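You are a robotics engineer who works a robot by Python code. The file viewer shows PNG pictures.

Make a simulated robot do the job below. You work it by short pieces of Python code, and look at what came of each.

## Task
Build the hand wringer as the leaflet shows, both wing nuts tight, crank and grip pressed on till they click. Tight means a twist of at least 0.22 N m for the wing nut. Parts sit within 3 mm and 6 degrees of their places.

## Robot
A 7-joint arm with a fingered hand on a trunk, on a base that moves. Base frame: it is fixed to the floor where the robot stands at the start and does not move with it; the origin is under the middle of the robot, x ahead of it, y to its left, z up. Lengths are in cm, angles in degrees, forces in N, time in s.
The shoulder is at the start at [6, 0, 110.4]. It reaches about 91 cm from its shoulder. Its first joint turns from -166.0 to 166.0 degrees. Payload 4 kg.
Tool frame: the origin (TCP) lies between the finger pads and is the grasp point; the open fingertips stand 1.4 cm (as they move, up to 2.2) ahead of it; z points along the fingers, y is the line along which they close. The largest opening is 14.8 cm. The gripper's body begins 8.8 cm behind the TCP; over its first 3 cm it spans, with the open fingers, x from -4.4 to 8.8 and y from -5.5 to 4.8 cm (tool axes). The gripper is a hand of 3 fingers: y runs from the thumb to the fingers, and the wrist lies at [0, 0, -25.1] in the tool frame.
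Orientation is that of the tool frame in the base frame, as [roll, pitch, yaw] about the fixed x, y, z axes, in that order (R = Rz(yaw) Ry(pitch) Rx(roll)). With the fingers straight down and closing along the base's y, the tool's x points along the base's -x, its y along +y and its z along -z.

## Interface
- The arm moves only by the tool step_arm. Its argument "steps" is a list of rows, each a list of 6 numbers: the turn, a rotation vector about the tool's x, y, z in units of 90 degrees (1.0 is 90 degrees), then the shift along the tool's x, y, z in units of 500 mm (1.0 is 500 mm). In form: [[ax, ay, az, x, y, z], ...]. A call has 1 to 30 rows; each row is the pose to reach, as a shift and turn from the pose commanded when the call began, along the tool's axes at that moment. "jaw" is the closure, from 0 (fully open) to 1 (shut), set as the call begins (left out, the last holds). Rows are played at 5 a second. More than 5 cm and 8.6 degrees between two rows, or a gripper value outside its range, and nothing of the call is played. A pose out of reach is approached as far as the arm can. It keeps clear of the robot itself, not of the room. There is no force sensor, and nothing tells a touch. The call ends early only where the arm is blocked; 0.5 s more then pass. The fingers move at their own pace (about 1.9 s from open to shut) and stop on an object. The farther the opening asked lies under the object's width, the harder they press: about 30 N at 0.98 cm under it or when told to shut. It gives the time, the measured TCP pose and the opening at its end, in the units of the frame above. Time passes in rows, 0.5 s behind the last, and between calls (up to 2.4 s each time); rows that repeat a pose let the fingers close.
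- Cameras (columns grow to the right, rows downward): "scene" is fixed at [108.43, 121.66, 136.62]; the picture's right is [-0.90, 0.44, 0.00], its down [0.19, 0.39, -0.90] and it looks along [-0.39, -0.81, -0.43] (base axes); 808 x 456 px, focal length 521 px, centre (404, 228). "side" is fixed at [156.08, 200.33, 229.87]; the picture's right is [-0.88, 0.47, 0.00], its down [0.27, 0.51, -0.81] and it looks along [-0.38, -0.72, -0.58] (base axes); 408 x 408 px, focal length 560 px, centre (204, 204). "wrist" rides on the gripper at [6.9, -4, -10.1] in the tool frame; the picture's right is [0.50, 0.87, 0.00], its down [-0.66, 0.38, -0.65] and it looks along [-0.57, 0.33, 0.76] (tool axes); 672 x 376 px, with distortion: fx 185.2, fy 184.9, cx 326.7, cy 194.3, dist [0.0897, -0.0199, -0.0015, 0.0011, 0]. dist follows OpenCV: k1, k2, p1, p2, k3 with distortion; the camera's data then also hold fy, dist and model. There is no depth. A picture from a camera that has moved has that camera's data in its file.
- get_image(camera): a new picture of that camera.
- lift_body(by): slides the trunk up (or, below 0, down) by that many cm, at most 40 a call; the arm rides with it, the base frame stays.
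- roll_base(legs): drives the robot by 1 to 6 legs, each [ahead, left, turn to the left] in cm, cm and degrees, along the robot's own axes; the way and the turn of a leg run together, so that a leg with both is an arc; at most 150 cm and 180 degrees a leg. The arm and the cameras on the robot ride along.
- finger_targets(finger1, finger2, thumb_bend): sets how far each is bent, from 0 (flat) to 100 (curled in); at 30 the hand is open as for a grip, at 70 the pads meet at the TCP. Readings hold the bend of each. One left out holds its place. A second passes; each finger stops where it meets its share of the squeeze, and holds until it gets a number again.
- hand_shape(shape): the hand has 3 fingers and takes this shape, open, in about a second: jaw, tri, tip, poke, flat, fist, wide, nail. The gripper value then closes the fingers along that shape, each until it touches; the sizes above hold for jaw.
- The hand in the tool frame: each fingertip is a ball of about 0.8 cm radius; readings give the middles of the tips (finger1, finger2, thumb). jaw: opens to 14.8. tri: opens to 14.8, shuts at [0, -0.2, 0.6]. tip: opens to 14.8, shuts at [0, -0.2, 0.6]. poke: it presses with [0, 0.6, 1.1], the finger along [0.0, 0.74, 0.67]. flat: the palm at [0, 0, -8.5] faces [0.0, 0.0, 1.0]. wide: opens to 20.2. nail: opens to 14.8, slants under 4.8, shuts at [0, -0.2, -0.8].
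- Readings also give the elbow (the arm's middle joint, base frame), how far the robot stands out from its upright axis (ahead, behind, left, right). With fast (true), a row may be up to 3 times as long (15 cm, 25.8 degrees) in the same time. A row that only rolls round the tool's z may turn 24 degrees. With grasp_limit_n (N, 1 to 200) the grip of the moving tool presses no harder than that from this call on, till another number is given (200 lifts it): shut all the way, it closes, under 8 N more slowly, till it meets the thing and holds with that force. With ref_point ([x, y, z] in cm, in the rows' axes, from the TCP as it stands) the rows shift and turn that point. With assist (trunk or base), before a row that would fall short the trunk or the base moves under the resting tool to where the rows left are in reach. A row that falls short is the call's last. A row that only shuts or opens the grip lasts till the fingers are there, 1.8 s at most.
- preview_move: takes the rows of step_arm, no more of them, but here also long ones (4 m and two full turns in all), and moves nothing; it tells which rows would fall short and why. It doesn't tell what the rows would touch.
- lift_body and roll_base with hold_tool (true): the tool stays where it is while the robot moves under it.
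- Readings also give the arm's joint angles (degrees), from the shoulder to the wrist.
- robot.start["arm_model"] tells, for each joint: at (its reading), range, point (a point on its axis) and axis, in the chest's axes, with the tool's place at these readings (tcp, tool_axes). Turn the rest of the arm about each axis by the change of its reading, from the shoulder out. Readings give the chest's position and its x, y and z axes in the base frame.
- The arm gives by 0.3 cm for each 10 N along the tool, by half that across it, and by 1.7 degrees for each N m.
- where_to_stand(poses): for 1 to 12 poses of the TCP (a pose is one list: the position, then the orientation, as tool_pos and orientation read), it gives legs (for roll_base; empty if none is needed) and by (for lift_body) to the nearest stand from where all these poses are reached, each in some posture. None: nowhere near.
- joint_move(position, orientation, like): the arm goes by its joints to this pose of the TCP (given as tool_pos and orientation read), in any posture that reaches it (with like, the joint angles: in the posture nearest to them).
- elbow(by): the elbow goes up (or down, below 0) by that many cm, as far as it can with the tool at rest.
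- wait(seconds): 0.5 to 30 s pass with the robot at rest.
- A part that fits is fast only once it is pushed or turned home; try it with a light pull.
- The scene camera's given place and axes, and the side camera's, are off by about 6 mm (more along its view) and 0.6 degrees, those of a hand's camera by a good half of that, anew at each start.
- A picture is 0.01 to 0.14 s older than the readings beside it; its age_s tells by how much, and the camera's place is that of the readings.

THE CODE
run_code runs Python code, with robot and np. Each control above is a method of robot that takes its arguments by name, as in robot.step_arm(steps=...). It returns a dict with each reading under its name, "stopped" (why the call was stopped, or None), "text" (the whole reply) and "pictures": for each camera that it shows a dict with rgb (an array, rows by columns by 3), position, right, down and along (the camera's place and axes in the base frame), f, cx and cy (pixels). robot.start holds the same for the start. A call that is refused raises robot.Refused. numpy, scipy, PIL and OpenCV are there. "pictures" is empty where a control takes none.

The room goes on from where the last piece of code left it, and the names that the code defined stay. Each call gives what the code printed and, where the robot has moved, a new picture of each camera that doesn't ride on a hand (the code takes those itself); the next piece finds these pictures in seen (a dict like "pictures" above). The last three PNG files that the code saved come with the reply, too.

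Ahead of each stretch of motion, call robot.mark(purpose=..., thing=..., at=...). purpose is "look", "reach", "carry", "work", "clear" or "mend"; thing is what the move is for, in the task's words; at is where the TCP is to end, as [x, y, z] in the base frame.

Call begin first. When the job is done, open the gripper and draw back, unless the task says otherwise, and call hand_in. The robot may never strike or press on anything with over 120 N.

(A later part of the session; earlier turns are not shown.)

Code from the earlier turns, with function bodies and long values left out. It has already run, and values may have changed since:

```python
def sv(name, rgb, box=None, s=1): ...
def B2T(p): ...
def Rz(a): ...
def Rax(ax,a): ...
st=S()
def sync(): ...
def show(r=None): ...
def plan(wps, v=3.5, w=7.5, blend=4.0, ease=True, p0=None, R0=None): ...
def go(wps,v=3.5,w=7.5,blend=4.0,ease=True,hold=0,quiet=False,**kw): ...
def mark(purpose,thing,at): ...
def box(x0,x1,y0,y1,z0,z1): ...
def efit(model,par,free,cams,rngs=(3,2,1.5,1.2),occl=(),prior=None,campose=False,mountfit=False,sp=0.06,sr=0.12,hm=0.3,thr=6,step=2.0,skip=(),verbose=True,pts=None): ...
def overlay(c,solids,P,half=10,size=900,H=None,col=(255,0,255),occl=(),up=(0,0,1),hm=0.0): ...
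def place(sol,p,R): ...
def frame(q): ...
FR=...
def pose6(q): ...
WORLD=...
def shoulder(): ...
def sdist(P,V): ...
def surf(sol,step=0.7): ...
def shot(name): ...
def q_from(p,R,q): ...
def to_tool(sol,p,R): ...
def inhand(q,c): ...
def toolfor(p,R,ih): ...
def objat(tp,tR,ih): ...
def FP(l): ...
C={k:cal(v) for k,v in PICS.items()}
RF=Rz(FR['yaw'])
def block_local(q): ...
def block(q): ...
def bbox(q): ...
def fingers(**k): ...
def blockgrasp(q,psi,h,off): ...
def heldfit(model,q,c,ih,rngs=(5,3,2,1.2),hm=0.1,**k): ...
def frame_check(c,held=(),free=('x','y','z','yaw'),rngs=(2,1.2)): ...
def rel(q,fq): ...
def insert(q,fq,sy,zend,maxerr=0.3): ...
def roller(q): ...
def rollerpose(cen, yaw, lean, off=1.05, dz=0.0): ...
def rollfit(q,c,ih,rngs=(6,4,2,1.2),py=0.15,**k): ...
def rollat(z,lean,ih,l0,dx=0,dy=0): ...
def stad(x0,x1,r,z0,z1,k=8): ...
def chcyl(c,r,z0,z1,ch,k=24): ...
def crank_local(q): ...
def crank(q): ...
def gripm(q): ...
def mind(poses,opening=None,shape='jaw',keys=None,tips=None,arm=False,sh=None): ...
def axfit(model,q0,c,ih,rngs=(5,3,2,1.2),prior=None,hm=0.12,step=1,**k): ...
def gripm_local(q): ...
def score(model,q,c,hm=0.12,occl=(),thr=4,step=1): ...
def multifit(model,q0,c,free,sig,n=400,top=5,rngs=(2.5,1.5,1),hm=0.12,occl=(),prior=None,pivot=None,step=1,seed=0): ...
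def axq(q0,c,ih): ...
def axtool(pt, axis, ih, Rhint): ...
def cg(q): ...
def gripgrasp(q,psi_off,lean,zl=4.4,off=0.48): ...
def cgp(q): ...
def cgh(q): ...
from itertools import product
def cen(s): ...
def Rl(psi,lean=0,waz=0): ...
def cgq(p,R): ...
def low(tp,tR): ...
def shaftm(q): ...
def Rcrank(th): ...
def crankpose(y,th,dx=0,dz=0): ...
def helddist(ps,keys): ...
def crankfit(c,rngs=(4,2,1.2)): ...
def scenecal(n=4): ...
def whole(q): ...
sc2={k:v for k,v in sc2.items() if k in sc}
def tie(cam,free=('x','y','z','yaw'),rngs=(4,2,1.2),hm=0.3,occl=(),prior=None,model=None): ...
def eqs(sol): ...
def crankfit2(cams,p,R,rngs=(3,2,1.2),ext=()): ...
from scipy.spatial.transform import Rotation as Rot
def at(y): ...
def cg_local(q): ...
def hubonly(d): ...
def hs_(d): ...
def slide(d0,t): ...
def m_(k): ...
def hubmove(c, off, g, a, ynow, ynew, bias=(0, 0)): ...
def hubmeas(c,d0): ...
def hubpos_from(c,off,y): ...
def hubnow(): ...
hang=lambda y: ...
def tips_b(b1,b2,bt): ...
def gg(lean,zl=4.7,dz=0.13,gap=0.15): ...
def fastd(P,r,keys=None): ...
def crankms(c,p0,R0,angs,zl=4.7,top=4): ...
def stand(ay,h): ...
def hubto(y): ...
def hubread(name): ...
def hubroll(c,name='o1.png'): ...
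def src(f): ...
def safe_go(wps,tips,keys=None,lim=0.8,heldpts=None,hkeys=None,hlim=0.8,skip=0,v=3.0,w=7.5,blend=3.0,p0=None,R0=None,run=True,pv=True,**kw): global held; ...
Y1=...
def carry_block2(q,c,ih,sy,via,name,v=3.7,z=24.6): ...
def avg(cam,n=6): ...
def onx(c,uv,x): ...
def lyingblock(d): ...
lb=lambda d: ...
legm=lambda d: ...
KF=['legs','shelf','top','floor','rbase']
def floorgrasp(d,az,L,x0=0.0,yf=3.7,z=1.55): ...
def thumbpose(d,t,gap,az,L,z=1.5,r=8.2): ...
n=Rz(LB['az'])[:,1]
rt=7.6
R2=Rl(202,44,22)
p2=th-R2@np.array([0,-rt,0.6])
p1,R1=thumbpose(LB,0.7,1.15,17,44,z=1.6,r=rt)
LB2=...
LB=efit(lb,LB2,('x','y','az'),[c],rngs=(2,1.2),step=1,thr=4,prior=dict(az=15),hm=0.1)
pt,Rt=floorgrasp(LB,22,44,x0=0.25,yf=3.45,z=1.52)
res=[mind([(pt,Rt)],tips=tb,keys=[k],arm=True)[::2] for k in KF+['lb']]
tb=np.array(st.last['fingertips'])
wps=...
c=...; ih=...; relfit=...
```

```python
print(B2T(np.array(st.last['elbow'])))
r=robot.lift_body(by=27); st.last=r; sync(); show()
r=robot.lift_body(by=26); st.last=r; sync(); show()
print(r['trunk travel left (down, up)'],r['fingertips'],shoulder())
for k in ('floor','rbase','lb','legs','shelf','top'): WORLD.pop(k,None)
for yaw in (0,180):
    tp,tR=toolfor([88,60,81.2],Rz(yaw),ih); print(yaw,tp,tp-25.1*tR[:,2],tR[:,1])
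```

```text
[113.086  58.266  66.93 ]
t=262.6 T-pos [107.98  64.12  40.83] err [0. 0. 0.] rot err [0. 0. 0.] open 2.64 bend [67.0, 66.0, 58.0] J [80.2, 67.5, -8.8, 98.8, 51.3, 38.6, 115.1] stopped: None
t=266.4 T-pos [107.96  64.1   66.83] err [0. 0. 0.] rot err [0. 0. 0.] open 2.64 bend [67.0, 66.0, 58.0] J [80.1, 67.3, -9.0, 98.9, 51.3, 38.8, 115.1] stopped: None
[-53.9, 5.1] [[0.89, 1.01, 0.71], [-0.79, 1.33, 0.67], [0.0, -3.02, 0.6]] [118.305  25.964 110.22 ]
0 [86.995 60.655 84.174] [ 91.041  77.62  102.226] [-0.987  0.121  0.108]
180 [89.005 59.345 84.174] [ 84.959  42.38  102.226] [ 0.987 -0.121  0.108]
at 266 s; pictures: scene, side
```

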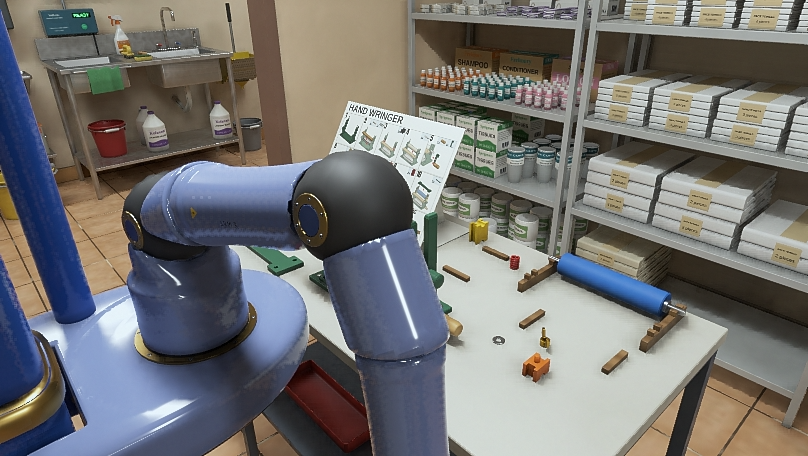

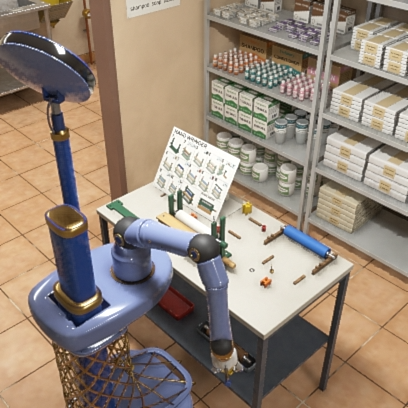

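```python
WORLD['edge']=[box(43,97.5,-31,71.3,70,79.9)]
tp,tR=toolfor([89,60,81.1],Rz(195),ih)
wps=[(np.array([107,64,90.]),Rl(-130,8,0)),(np.array([94,61,91.]),Rl(-95,32,-85)),(tp+[0,0,2.5],tR),(tp,tR)]
hp=surf(place([box(-1.89,1.89,-1.28,1.28,0,4.82)],*ih),0.8)
if safe_go(wps,np.array(st.last['fingertips']),heldpts=hp,hlim=0.9,lim=1.2,v=3.2,blend=4):
    c=shot('l10'); sv('l10.png',c['rgb'][::-1,::-1],s=2); print(st.last['fingertips'])
    pb,Rb=relfit(block_local(Y1),c,ih,[(0,0,0,0,0,0),(0,0,0,3,3,0),(0,0,0,-3,-3,0),(0,0,0,3,-3,0)],pv=np.array([0,0,2.41]),rngs=(4,2,1.5))
    print(pb,Rb.round(3))
    sv('o1.png',overlay(c,place(block_local(Y1),pb,Rb),pb+Rb[:,2]*2.4,half=5,size=700,hm=0.1)['rgb'])
```

```text
19 rows; hand (2.37, 'table', 'f2distal') held (1.13, 'table', 18)
every row is in reach
t=270.5 T-pos [90.25 59.46 83.85] err [ 0.11 -0.17 -0.22] rot err [-0.4 -0.  -0. ] open 2.61 bend [67.0, 66.0, 58.0] J [-14.8, 56.7, -49.5, 133.0, 12.3, -11.4, 144.0] stopped: None
[[0.89, 1.06, 0.57], [-0.79, 1.33, 0.67], [0.0, -3.02, 0.6]]
0.68 {'x': -0.04, 'y': -0.08, 'z': -0.04, 'a': -2.8, 'b': 1.12, 'g': 0.28}
0.68 {'x': -0.04, 'y': -0.08, 'z': -0.04, 'a': -2.8, 'b': 1.1, 'g': 0.28}
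0.68 {'x': -0.04, 'y': -0.08, 'z': -0.04, 'a': -2.81, 'b': 1.09, 'g': 0.28}
x=-0.043(0.02) y=-0.077(0.01) z=-0.042(0.03) a=-2.870(0.19) b=1.114(0.45) g=0.257(0.18)
   l10 484 med|e|=0.22 
[89.149 60.116 80.971] [[-0.965  0.263 -0.006]
 [-0.262 -0.964 -0.047]
 [-0.018 -0.044  0.999]]
at 271 s; pictures: scene, side, l10.png, o1.png
```

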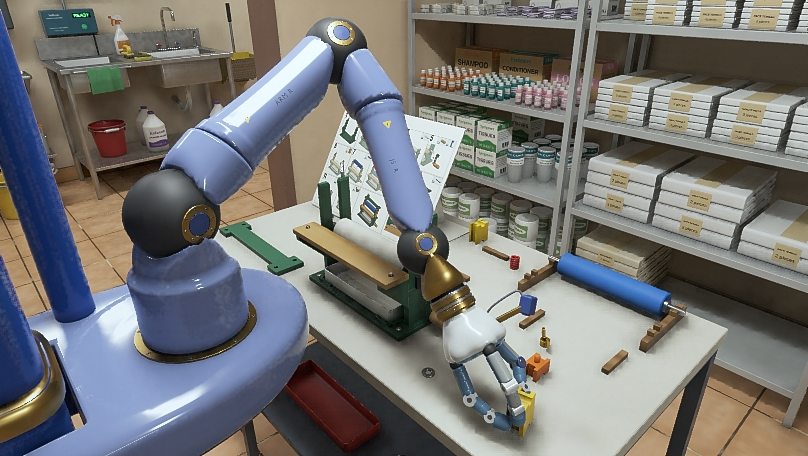

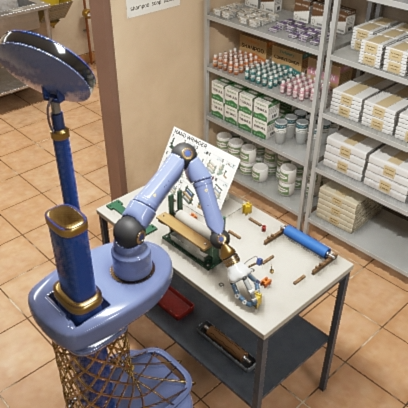

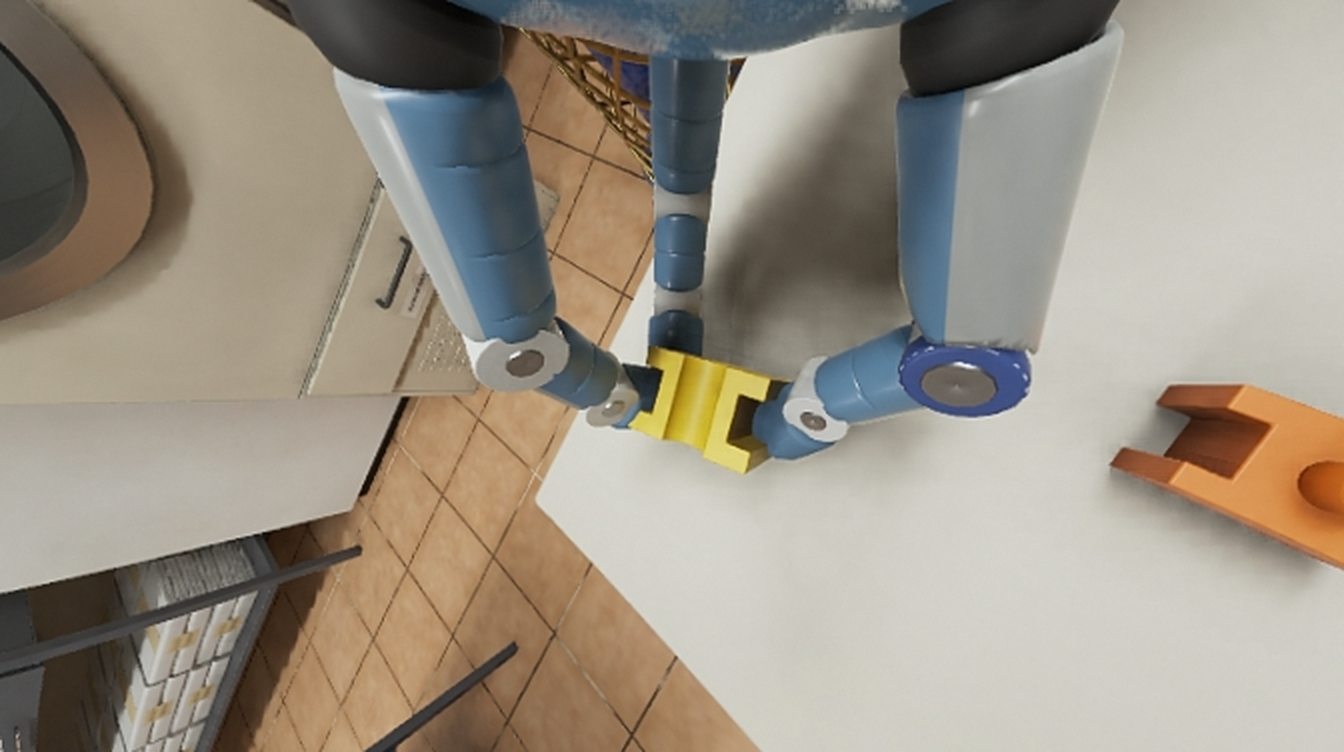

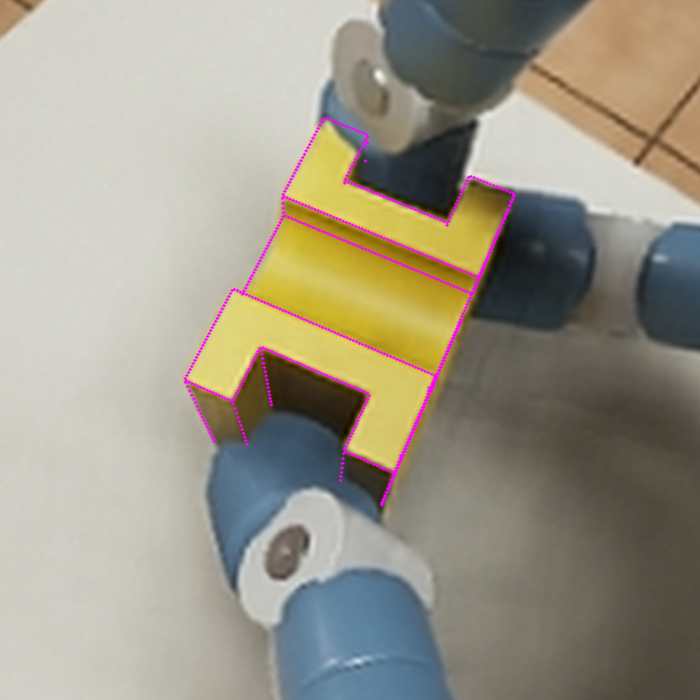

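```python
yb=np.degrees(np.arctan2(Rb[1,0],Rb[0,0]))
dR=Rz(yb)@Rb.T; tp=np.array([pb[0],pb[1],79.98])+dR@(st.p-pb); tR=dR@st.R
go([(tp,tR)],v=0.4,w=2)
fingers(finger1=63,finger2=63,thumb_bend=46)
c=shot('l11')
Y1=dict(Y1,x=pb[0],y=pb[1],yaw=yb,z=80.); Y1=efit(block,Y1,('x','y','yaw'),[c],rngs=(4,2,1.2),hm=0.1,step=1,thr=4); WORLD['yel1']=block(Y1)
sv('o1.png',overlay(c,block(Y1),np.array([Y1['x'],Y1['y'],82.4]),half=5,size=700,hm=0.1)['rgb'])
pg,Rg=blockgrasp(Y1,Y1['yaw']-180,3.6,1.45)
tb=tips_b(63,63,46)
wps=[(st.p+np.array([-0.2,-1.6,3.2]),None),(pg+np.array([0,-1.5,5.5]),Rl(-25,12,-85)),(pg+[0,0,3.4],Rg)]
ps=plan(wps,v=2); print([mind([q_],tips=tb,keys=['yel1'])[0] for q_ in ps], mind([(st.p,st.R)],tips=tb,keys=['yel1']))
```

```text
t=271.8 T-pos [90.16 59.78 83.1 ] err [0.   0.01 0.  ] rot err [-0.1  0.2  0.1] open 2.61 bend [67.0, 66.0, 58.0] J [-10.5, 55.0, -46.8, 131.8, 10.5, -11.4, 143.2] stopped: None
t=273.0 T-pos [90.17 59.76 83.1 ] err [ 0.01 -0.01  0.  ] rot err [-0.1  0.2  0.1] open 5.14 bend [63.0, 63.0, 46.0] J [-10.5, 55.0, -46.7, 131.8, 10.5, -11.4, 143.2] stopped: None
[[1.83, 1.15, 0.62], [-1.71, 1.08, 0.6], [0.02, -5.33, 0.62]]
x=89.095(0.01) y=60.101(0.01) yaw=-158.483(0.31)
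   l11 179 med|e|=0.23 
[-0.59, 0.79, 1.03, 0.8, 0.92, 1.21, 1.61, 2.1, 2.6, 2.95, 3.08, 2.98, 2.71, 2.38, 2.06, 1.8, 1.66, 1.54] (-0.51, 'yel1', 'f1distal')
at 273 s; pictures: scene, side, o1.png
```

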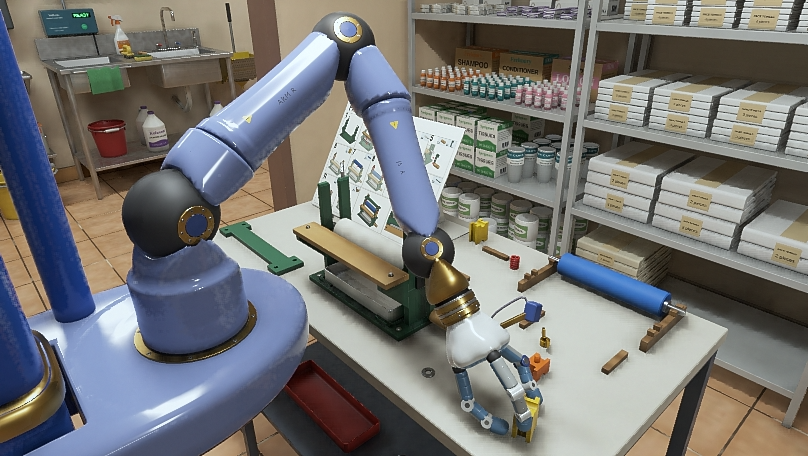

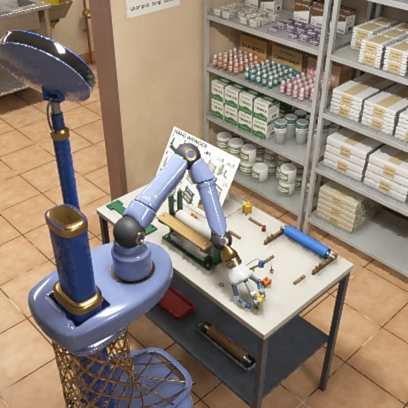

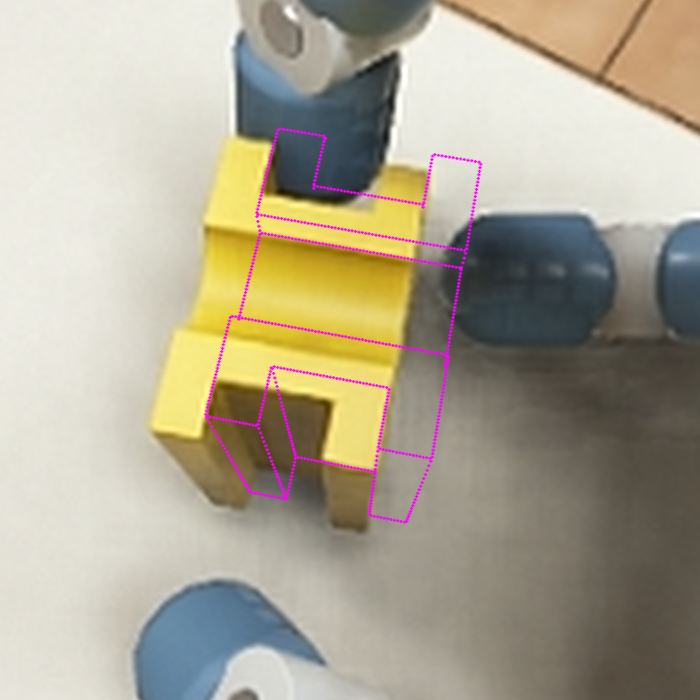

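```python
q=dict(Y1); sh=Rz(Y1['yaw'])@np.array([0.15,-0.6,0]); q['x']+=sh[0]; q['y']+=sh[1]
Y1=multifit(block,q,c,('x','y','yaw'),(0.25,0.25,4),n=300,hm=0.1); WORLD['yel1']=block(Y1)
sv('o1.png',overlay(c,block(Y1),np.array([Y1['x'],Y1['y'],82.4]),half=5,size=700,hm=0.1)['rgb'])
pg,Rg=blockgrasp(Y1,Y1['yaw']-180,3.6,1.45)
tb=np.array(c['tips']); xo=Rz(Y1['yaw']-180)[:,0]
wps=[(st.p+xo*0.9+np.array([0,0,0.3]),None),(st.p+xo*1.0+np.array([0.3,-1.0,3.6]),None),(pg+np.array([0,-1.0,5.5]),Rl(-20,12,-85)),(pg+[0,0,3.4],Rg)]
ps=plan(wps,v=1.6,blend=0.6); dd=[mind([q_],tips=tb,keys=['yel1'])[0] for q_ in ps]; print(dd, mind([(st.p,st.R)],tips=tb,keys=['yel1']))
```

```text
scores [0.61, 0.61, 0.61, 0.61, 0.61] x=88.64 y=60.56 yaw=-158.19
[0.46, 0.38, 0.32, 0.7, 1.0, 1.26, 1.45, 1.76, 2.14, 2.55, 2.95, 3.29, 3.21, 2.87, 2.51, 2.16, 1.86, 1.67, 1.56] (-0.02, 'yel1', 'f1distal')
at 273 s; pictures: o1.png
```

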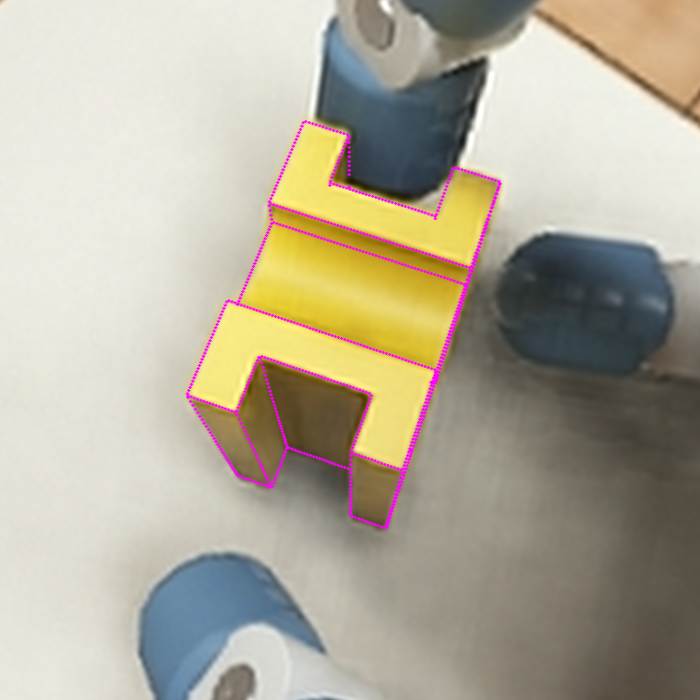

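```python
mark('reach','yellow block',pg)
if safe_go(wps,tb,lim=0.25,v=1.6,blend=0.6,grasp_limit_n=16):
    c=shot('y1b')
    Y1=efit(block,Y1,('x','y','yaw'),[c],rngs=(4,2,1.2),hm=0.15,step=1,thr=4); WORLD['yel1']=block(Y1)
    sv('o1.png',overlay(c,block(Y1),np.array([Y1['x'],Y1['y'],82.4]),half=5,size=700,hm=0.1)['rgb'])
    pg,Rg=blockgrasp(Y1,Y1['yaw']-180,3.55,1.35)
    print(c['tips'],mind([(pg,Rg)],tips=np.array(c['tips']),keys=['yel1']))
```

```text
19 rows; hand (0.32, 'yel1', 'thumbdistal') held None
every row is in reach
t=277.1 T-pos [88.1  61.91 87.61] err [0.   0.   0.01] rot err [-0.2 -0.2  0.3] open 5.13 bend [63.0, 63.0, 46.0] J [64.7, 38.8, 19.7, 102.4, -18.5, 42.4, 32.7] stopped: None
x=88.499(0.01) y=60.567(0.01) yaw=-158.220(0.21)
   y1b 460 med|e|=0.16 
[[ 1.83  1.15  0.62]
 [-1.77  1.09  0.56]
 [ 0.02 -5.33  0.62]] (0.31, 'yel1', 'f2distal')
at 277 s; pictures: scene, side, o1.png
```

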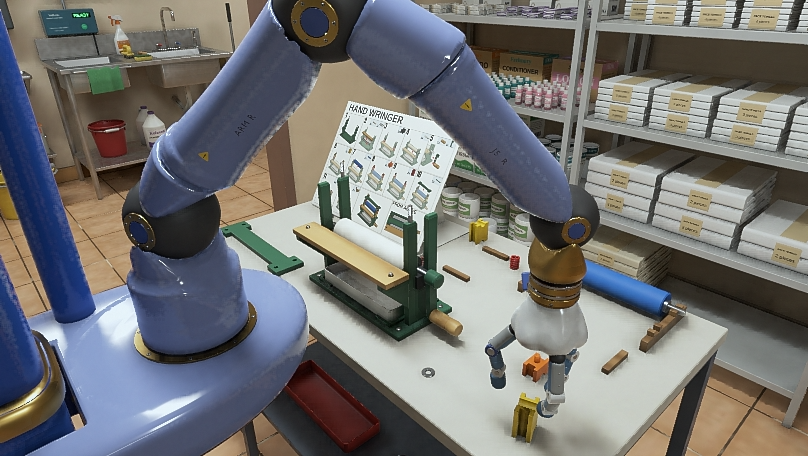

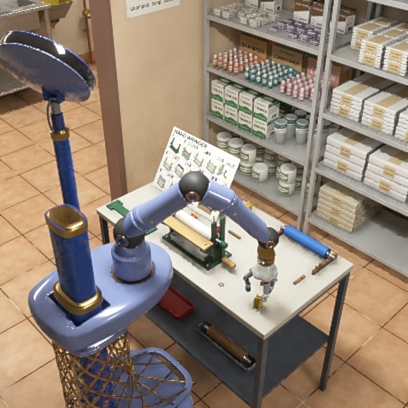

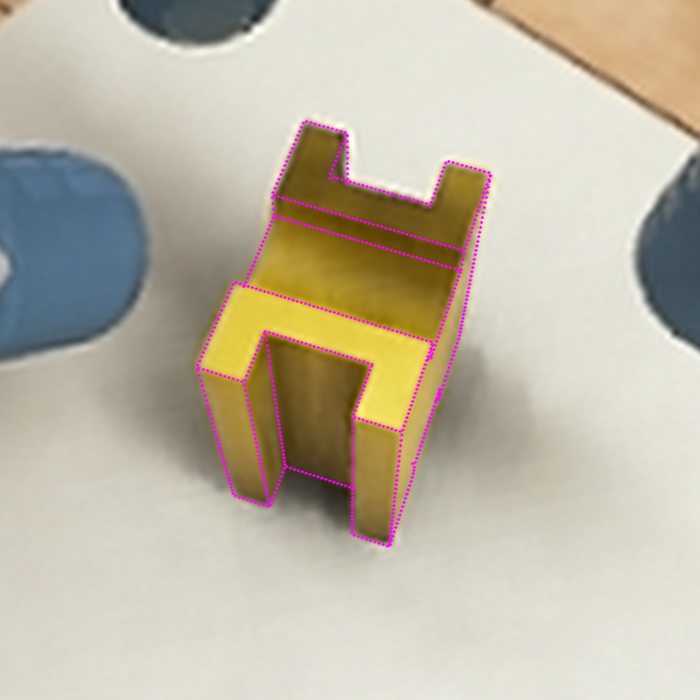

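```python
pg,Rg=blockgrasp(Y1,Y1['yaw']-180,3.55,1.45)
go([(pg,Rg)],v=1.4)
fingers(finger1=70,finger2=70,thumb_bend=66)
r=robot.wait(seconds=0.5); st.last=r; print(r['fingertips'])
c0=shot('y1g'); ih=inhand(Y1,c0)
mark('carry','yellow block',FP([0,12.5,16.2]))
go([(st.p+np.array([0,0,3.]),None)],v=1.4)
c=shot('y1l'); q=heldfit(block,Y1,c,ih); ih=inhand(q,c); print(st.last['fingertips'],ih[0],Rot.from_matrix(ih[1]).as_euler('xyz',degrees=True))
sv('o1.png',overlay(c,block(q),pose6(q)[0]+[0,0,2.5],half=5,size=800,hm=0.1)['rgb'])
```

```text
t=278.2 T-pos [88.13 61.73 84.14] err [ 0.17 -0.19 -0.01] rot err [-0.1 -0.5  0.1] open 5.13 bend [63.0, 63.0, 46.0] J [63.1, 42.9, 17.7, 102.3, -19.8, 38.2, 33.9] stopped: None
t=279.5 T-pos [88.1  61.8  84.22] err [ 0.14 -0.12  0.07] rot err [-0.1 -0.5  0.1] open 2.29 bend [68.0, 68.0, 62.0] J [63.1, 42.8, 17.7, 102.4, -19.7, 38.3, 33.8] stopped: None
[[0.72, 0.71, 0.7], [-0.83, 0.65, 0.71], [-0.03, -3.03, 0.86]]
[[0.66, 0.34, 0.63], [-0.7, 0.32, 0.64], [-0.01, -3.35, 0.98]]
t=281.1 T-pos [87.99 61.8  87.24] err [ 0.03 -0.11  0.09] rot err [-0.  -0.4  0.1] open 2.25 bend [70.0, 70.0, 61.0] J [65.1, 39.5, 20.6, 102.3, -19.8, 42.0, 34.0] stopped: None
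x=88.482(0.03) y=60.405(0.02) z=83.201(0.04) yaw=-162.180(0.50) rx_=1.605(0.25) ry_=0.270(0.27)
   y1l 314 med|e|=0.33 
[[0.72, 0.23, 0.55], [-0.7, 0.26, 0.61], [-0.01, -3.35, 0.98]] [ 0.023 -1.44   4.044] [-178.589    0.12     4.154]
at 281 s; pictures: scene, side, o1.png
```

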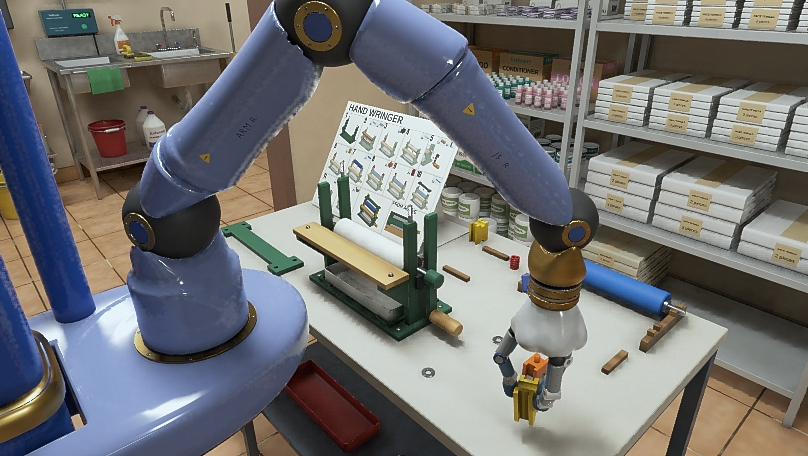

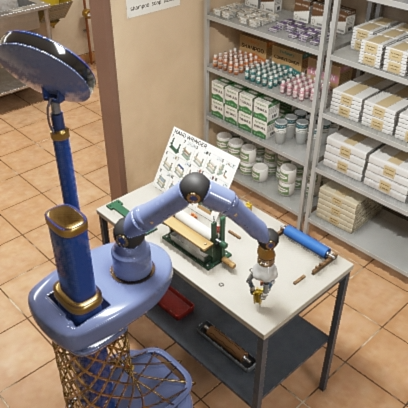

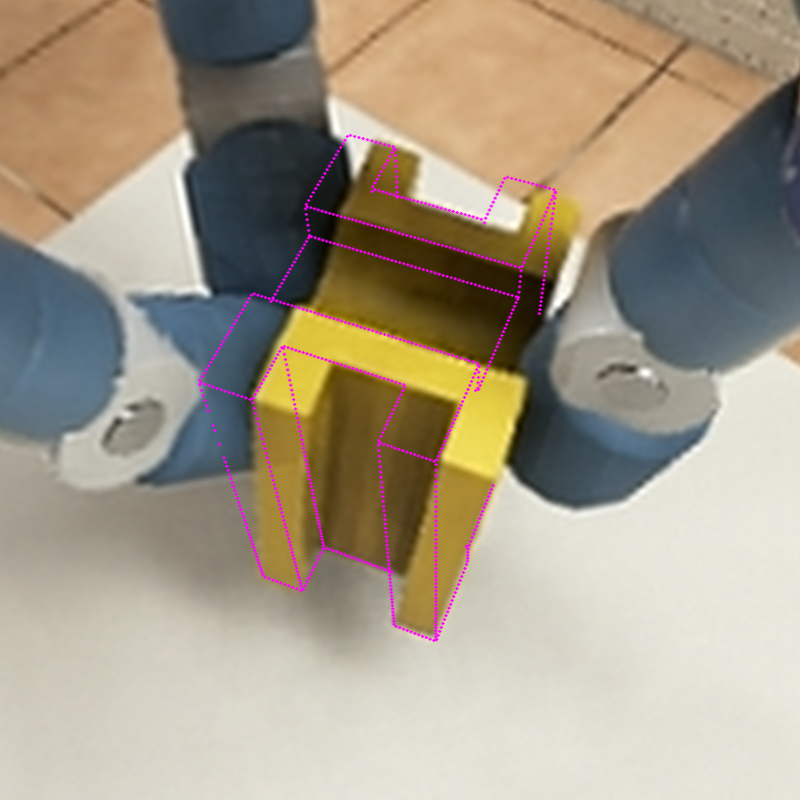

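```python
def blockfit(q,c,ih,wide=True):
    S=[(0,dy,0,a,0,0) for dy in(-0.4,0,0.4) for a in(-8,-4,0,4,8)] if wide else [(0,0,0,a,0,0) for a in(-3,0,3)]
    pb,Rb=relfit(block_local(q),c,ih,S,pv=np.array([0,0,q['H']-1.2]),rngs=(6,4,2,1.5) if wide else (4,2,1.5))
    q=q_from(pb,Rb,q); ih=inhand(q,c); print('in hand',ih[0].round(2),Rot.from_matrix(ih[1]).as_euler('xyz',degrees=True).round(1))
    return q,ih
q,ih=blockfit(Y1,c,inhand(Y1,c0))
sv('o1.png',np.hstack([overlay(c,block(q),pose6(q)[0]+[0,0,2.5],half=5,size=700,hm=0.1)['rgb'],overlay(c0,block(Y1),pose6(Y1)[0]+[0,0,2.5],half=5,size=700,hm=0.1)['rgb']]))
```

```text
0.71 {'x': -0.0, 'y': 0.33, 'z': 0.16, 'a': -5.99, 'b': -0.08, 'g': 0.26}
0.71 {'x': -0.0, 'y': 0.33, 'z': 0.16, 'a': -5.98, 'b': -0.08, 'g': 0.26}
0.71 {'x': -0.0, 'y': 0.33, 'z': 0.16, 'a': -5.98, 'b': -0.08, 'g': 0.26}
x=-0.003(0.02) y=0.331(0.01) z=0.162(0.03) a=-5.988(0.20) b=-0.074(0.19) g=0.241(0.21)
   y1l 478 med|e|=0.14 
in hand [-0.01 -1.26  4.13] [173.8   0.4  -0.1]
at 281 s; pictures: o1.png
```

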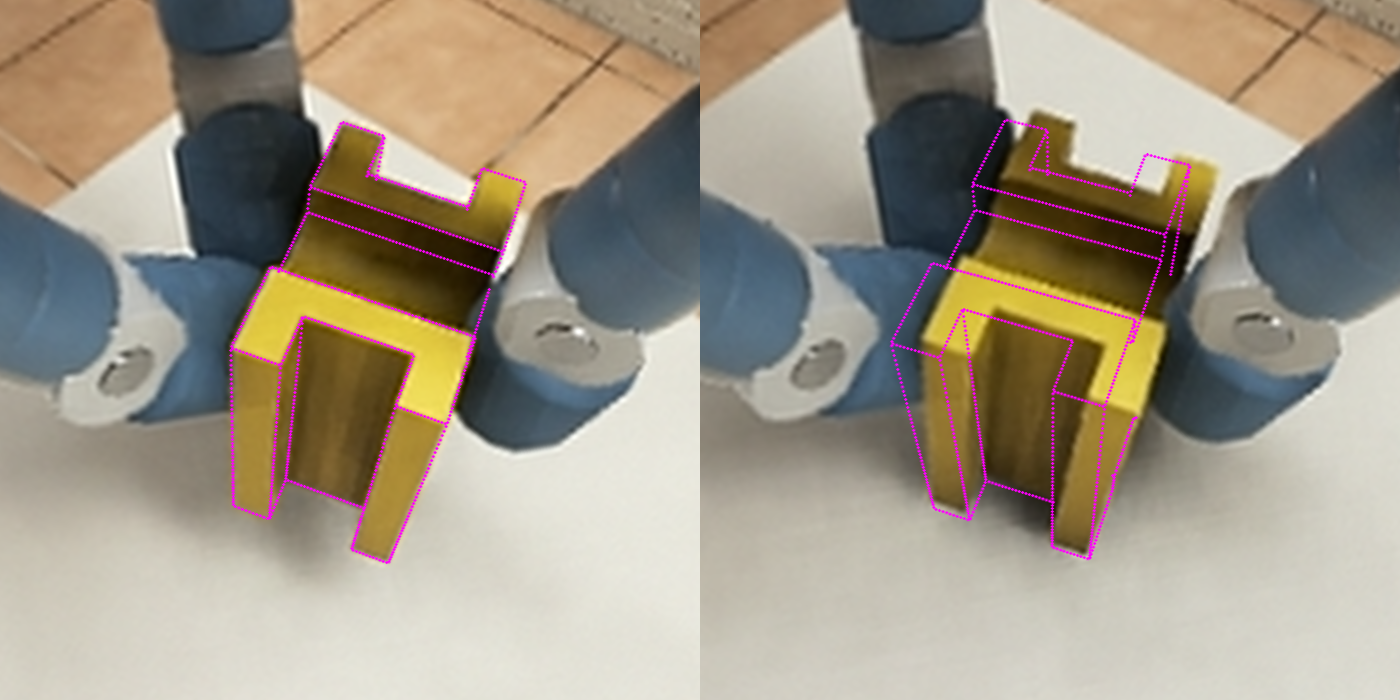

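```python
def carry_block2(q,c,ih,sy,via,name,v=3.0,z=25.3,flip=None,w=7.5):
    hp=surf(to_tool(bbox(q),*c['tool']),0.8)
    Rl_=RF if (pose6(q)[1][:,0]@RF[:,0])>0 else RF@Rz(180)
    if flip is not None: Rl_=RF@Rz(flip)
    tp,tR=toolfor(FP([0,sy*12.5,z]),Rl_,ih)
    wp=[(np.array(p,float),R if R is not None else tR) for p,R in via]+[(tp+[0,0,2.6],tR),(tp,tR)]
    if not safe_go(wp,np.array(st.last['fingertips']),heldpts=hp,hlim=1.2,lim=1.2,v=v,w=w,blend=3): return
    print(st.last['fingertips'])
    c=shot(name); q,ih=blockfit(q,c,ih,wide=False); fq=frame_check(c,block(q)); print(rel(q,fq))
    sv('a.png',overlay(c,block(q)+frame(fq),FP([0,sy*12.5,24]),6,900)['rgb'])
    return q,c,ih,fq
WORLD.pop('yel1'); WORLD.pop('edge',None)
out=carry_block2(q,c,ih,1,[([86.5,55,103],Rl(12)),([83.5,43,112.3],None)],'y1c')
if out: q,c,ih,fq=out
```

```text
16 rows; hand (4.21, 'frame', 'f2distal') held (1.33, 'frame', 15)
every row is in reach
t=284.7 T-pos [ 82.28  34.05 109.31] err [ 0.06 -0.17  0.01] rot err [-0.2 -0.2  0.4] open 2.24 bend [70.0, 70.0, 61.0] J [44.6, 6.0, 30.0, 107.6, 3.2, 69.5, 72.9] stopped: None
[[0.72, 0.23, 0.55], [-0.7, 0.26, 0.61], [-0.01, -3.35, 0.98]]
0.66 {'x': 0.01, 'y': 0.01, 'z': 0.01, 'a': 0.08, 'b': -0.21, 'g': -0.03}
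0.66 {'x': 0.01, 'y': 0.01, 'z': 0.01, 'a': 0.09, 'b': -0.21, 'g': -0.03}
0.66 {'x': 0.01, 'y': 0.01, 'z': 0.01, 'a': 0.08, 'b': -0.21, 'g': -0.03}
x=-0.006(0.02) y=0.007(0.01) z=-0.006(0.03) a=0.078(0.19) b=-0.032(0.25) g=-0.062(0.20)
   y1c 464 med|e|=0.13 
in hand [-0.01 -1.27  4.14] [173.8   0.5  -0.1]
x=82.298(0.01) y=20.013(0.01) z=80.054(0.03) yaw=0.699(0.06)
   y1c 366 med|e|=0.17 
(array([ 0.194, 12.378, 25.355]), array([   0.274,    0.149, -179.635]))
at 285 s; pictures: scene, side, a.png
```

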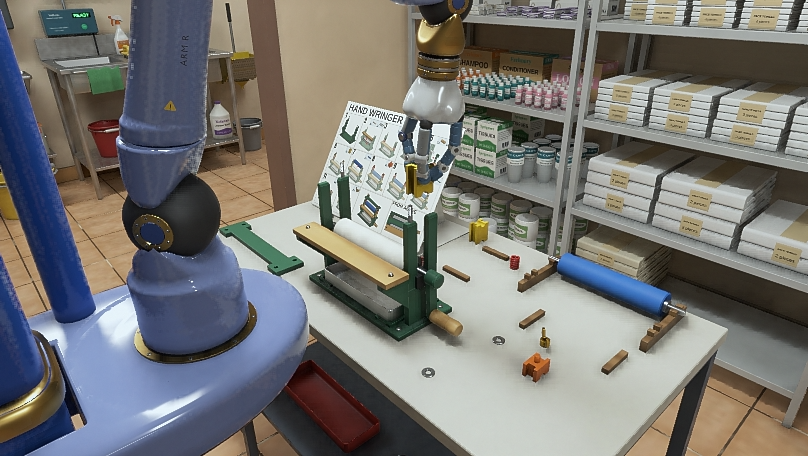

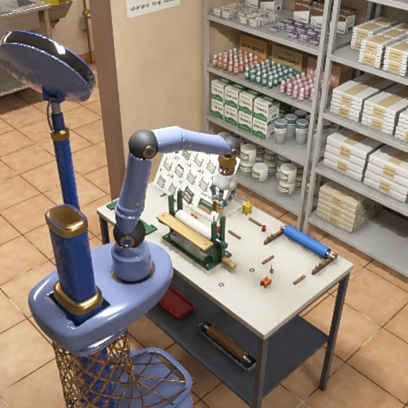

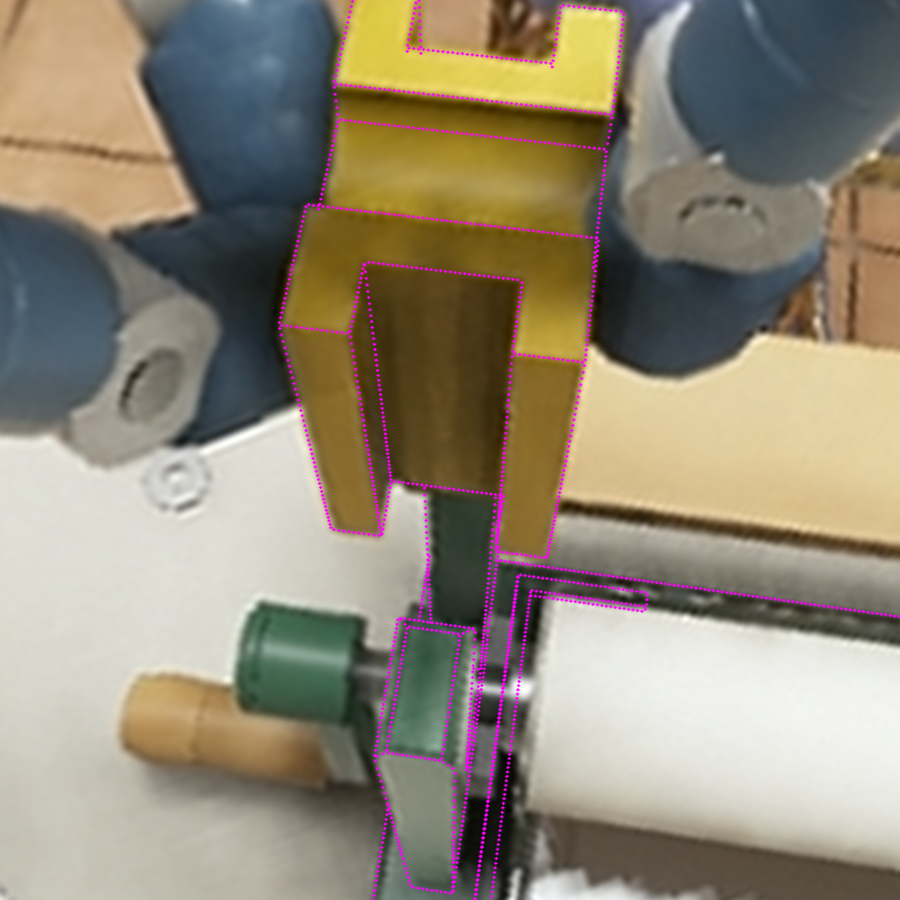

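```python
mark('carry','yellow block',FP([0,13.9,16.2]))
ok=insert(q,fq,1,lambda z0: 96.2)
c=shot('y1i')
if ok:
    fingers(finger1=64,finger2=64,thumb_bend=52)
    r=robot.wait(seconds=0.5); st.last=r
    c=shot('y1r')
yR=dict(Y1,x=FP([0,12.5,0])[0],y=FP([0,12.5,0])[1],z=80.03+10.95,yaw=0.65,rx_=0,ry_=0)
sv('o1.png',np.hstack([overlay(C[k],block(yR),FP([0,12.5,14]),half=5,size=700,hm=0.1,occl=eqs(WORLD['frame']))['rgb'] for k in('y1i',c['name'])]))
```

```text
t=286.5 T-pos [ 82.18  34.33 104.02] err [0.13 0.01 0.26] rot err [-0.2 -0.   0.4] open 2.24 bend [70.0, 70.0, 61.0] J [48.4, 10.4, 34.8, 113.5, 0.0, 59.8, 75.5] stopped: None
[[0.72, 0.23, 0.55], [-0.7, 0.26, 0.61], [-0.01, -3.35, 0.98]]
t=288.4 T-pos [82.21 34.4  96.34] err [0.17 0.08 0.14] rot err [-0.2 -0.   0.4] open 2.24 bend [71.0, 70.0, 61.0] J [44.7, 18.2, 31.9, 119.6, -5.0, 46.7, 78.9] stopped: None
[[0.73, 0.26, 0.46], [-0.7, 0.26, 0.61], [0.01, -3.66, 1.0]]
t=289.6 T-pos [82.21 34.4  96.38] err [0.16 0.08 0.18] rot err [-0.2 -0.   0.4] open 3.92 bend [64.0, 64.0, 52.0] J [44.7, 18.2, 31.9, 119.6, -4.9, 46.8, 78.9] stopped: None
[[1.58, 0.88, 0.59], [-1.63, 0.88, 0.61], [-0.05, -4.26, 0.6]]
at 290 s; pictures: scene, side, o1.png
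```

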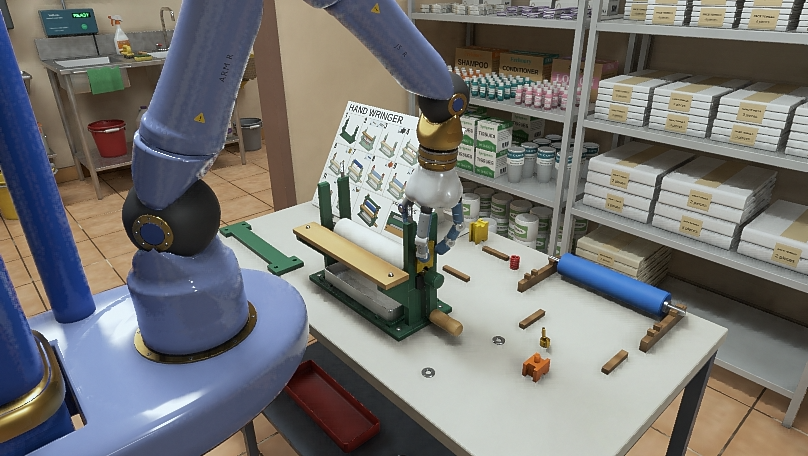

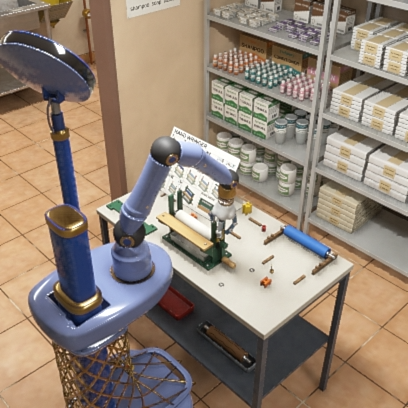

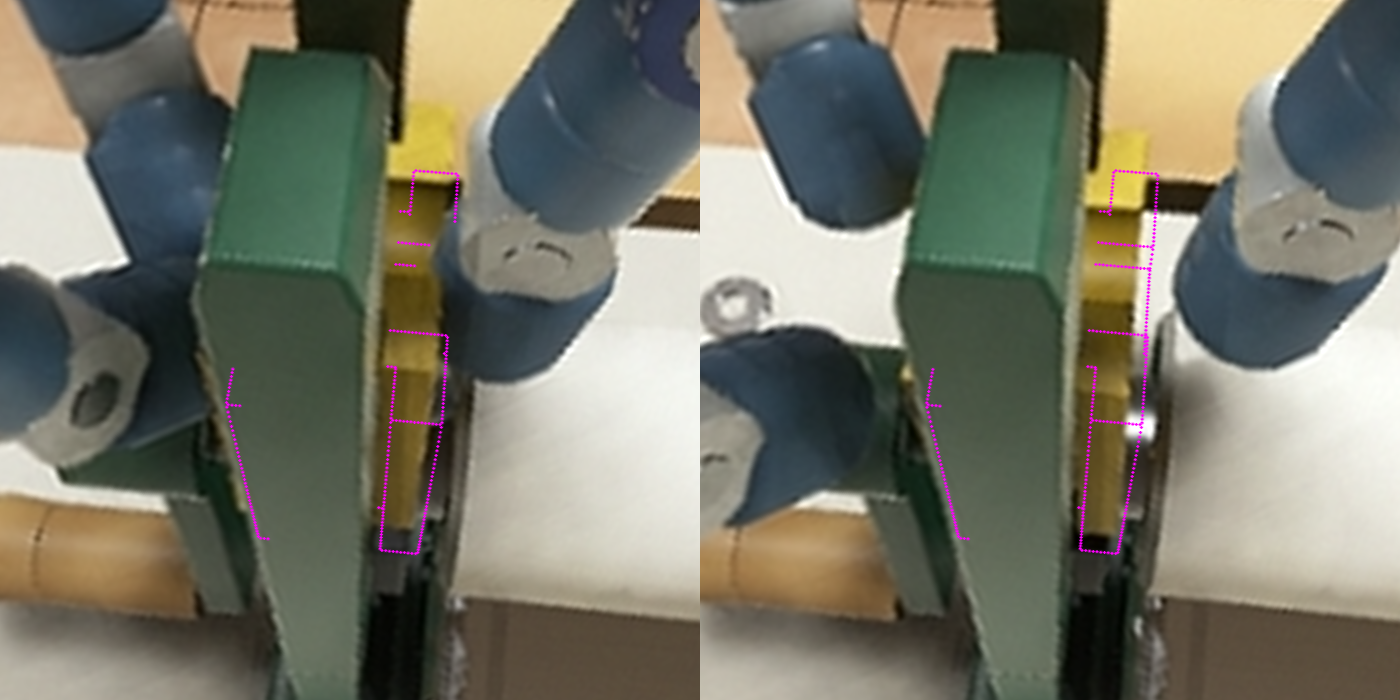

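```python
def seat(c,q0,others=(),free=('x','y','z'),half=5,name='o1.png',zs=(0,0.4,0.8,1.2),cen=None):
    fq=frame_check(c,block(q0)); off=np.array([fq[k]-FR[k] for k in 'xyz'])
    oc=eqs([s+off for s in WORLD['frame']]+list(others)); out=[]
    for dz in zs:
        q=dict(q0,x=q0['x']+off[0],y=q0['y']+off[1],z=q0['z']+off[2]+dz)
        q=efit(block,q,free,[c],rngs=(4,2,1.2),hm=0.1,step=1,thr=4,occl=oc,verbose=False,prior=dict(x=0.08,y=0.1))
        out.append((score(block,q,c,occl=oc),q))
    out.sort(key=lambda a:-a[0]); print([(round(s,2),rel(q,fq)[0].round(2).tolist()) for s,q in out]); q=out[0][1]
    sv(name,overlay(c,block(q)+frame(fq),pose6(q)[0]+[0,0,q['H']/2],half=half,size=800,hm=0.1)['rgb'])
    return q,fq
q,fq=seat(c,yR)
s3=dict(sc2,rgb=scenecal(4)['rgb']); s3.pop('_sm',None)
sv('o2.png',overlay(s3,block(yR)+WORLD['in_kR'],FP([0,12.5,12]),half=5,size=800,hm=0.,occl=eqs(WORLD['frame']))['rgb'])
sv('w.png',c['rgb'][::-1,::-1],s=2)
```

```text
x=82.333(0.02) y=20.138(0.00) z=80.147(0.01) yaw=0.752(0.07)
   y1r 530 med|e|=0.30 
[(0.55, [0.14, 12.57, 11.55]), (0.55, [0.14, 12.57, 11.55]), (0.52, [0.18, 12.58, 12.01]), (0.42, [0.14, 12.55, 10.93])]
at 290 s; pictures: o1.png, o2.png, w.png
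```

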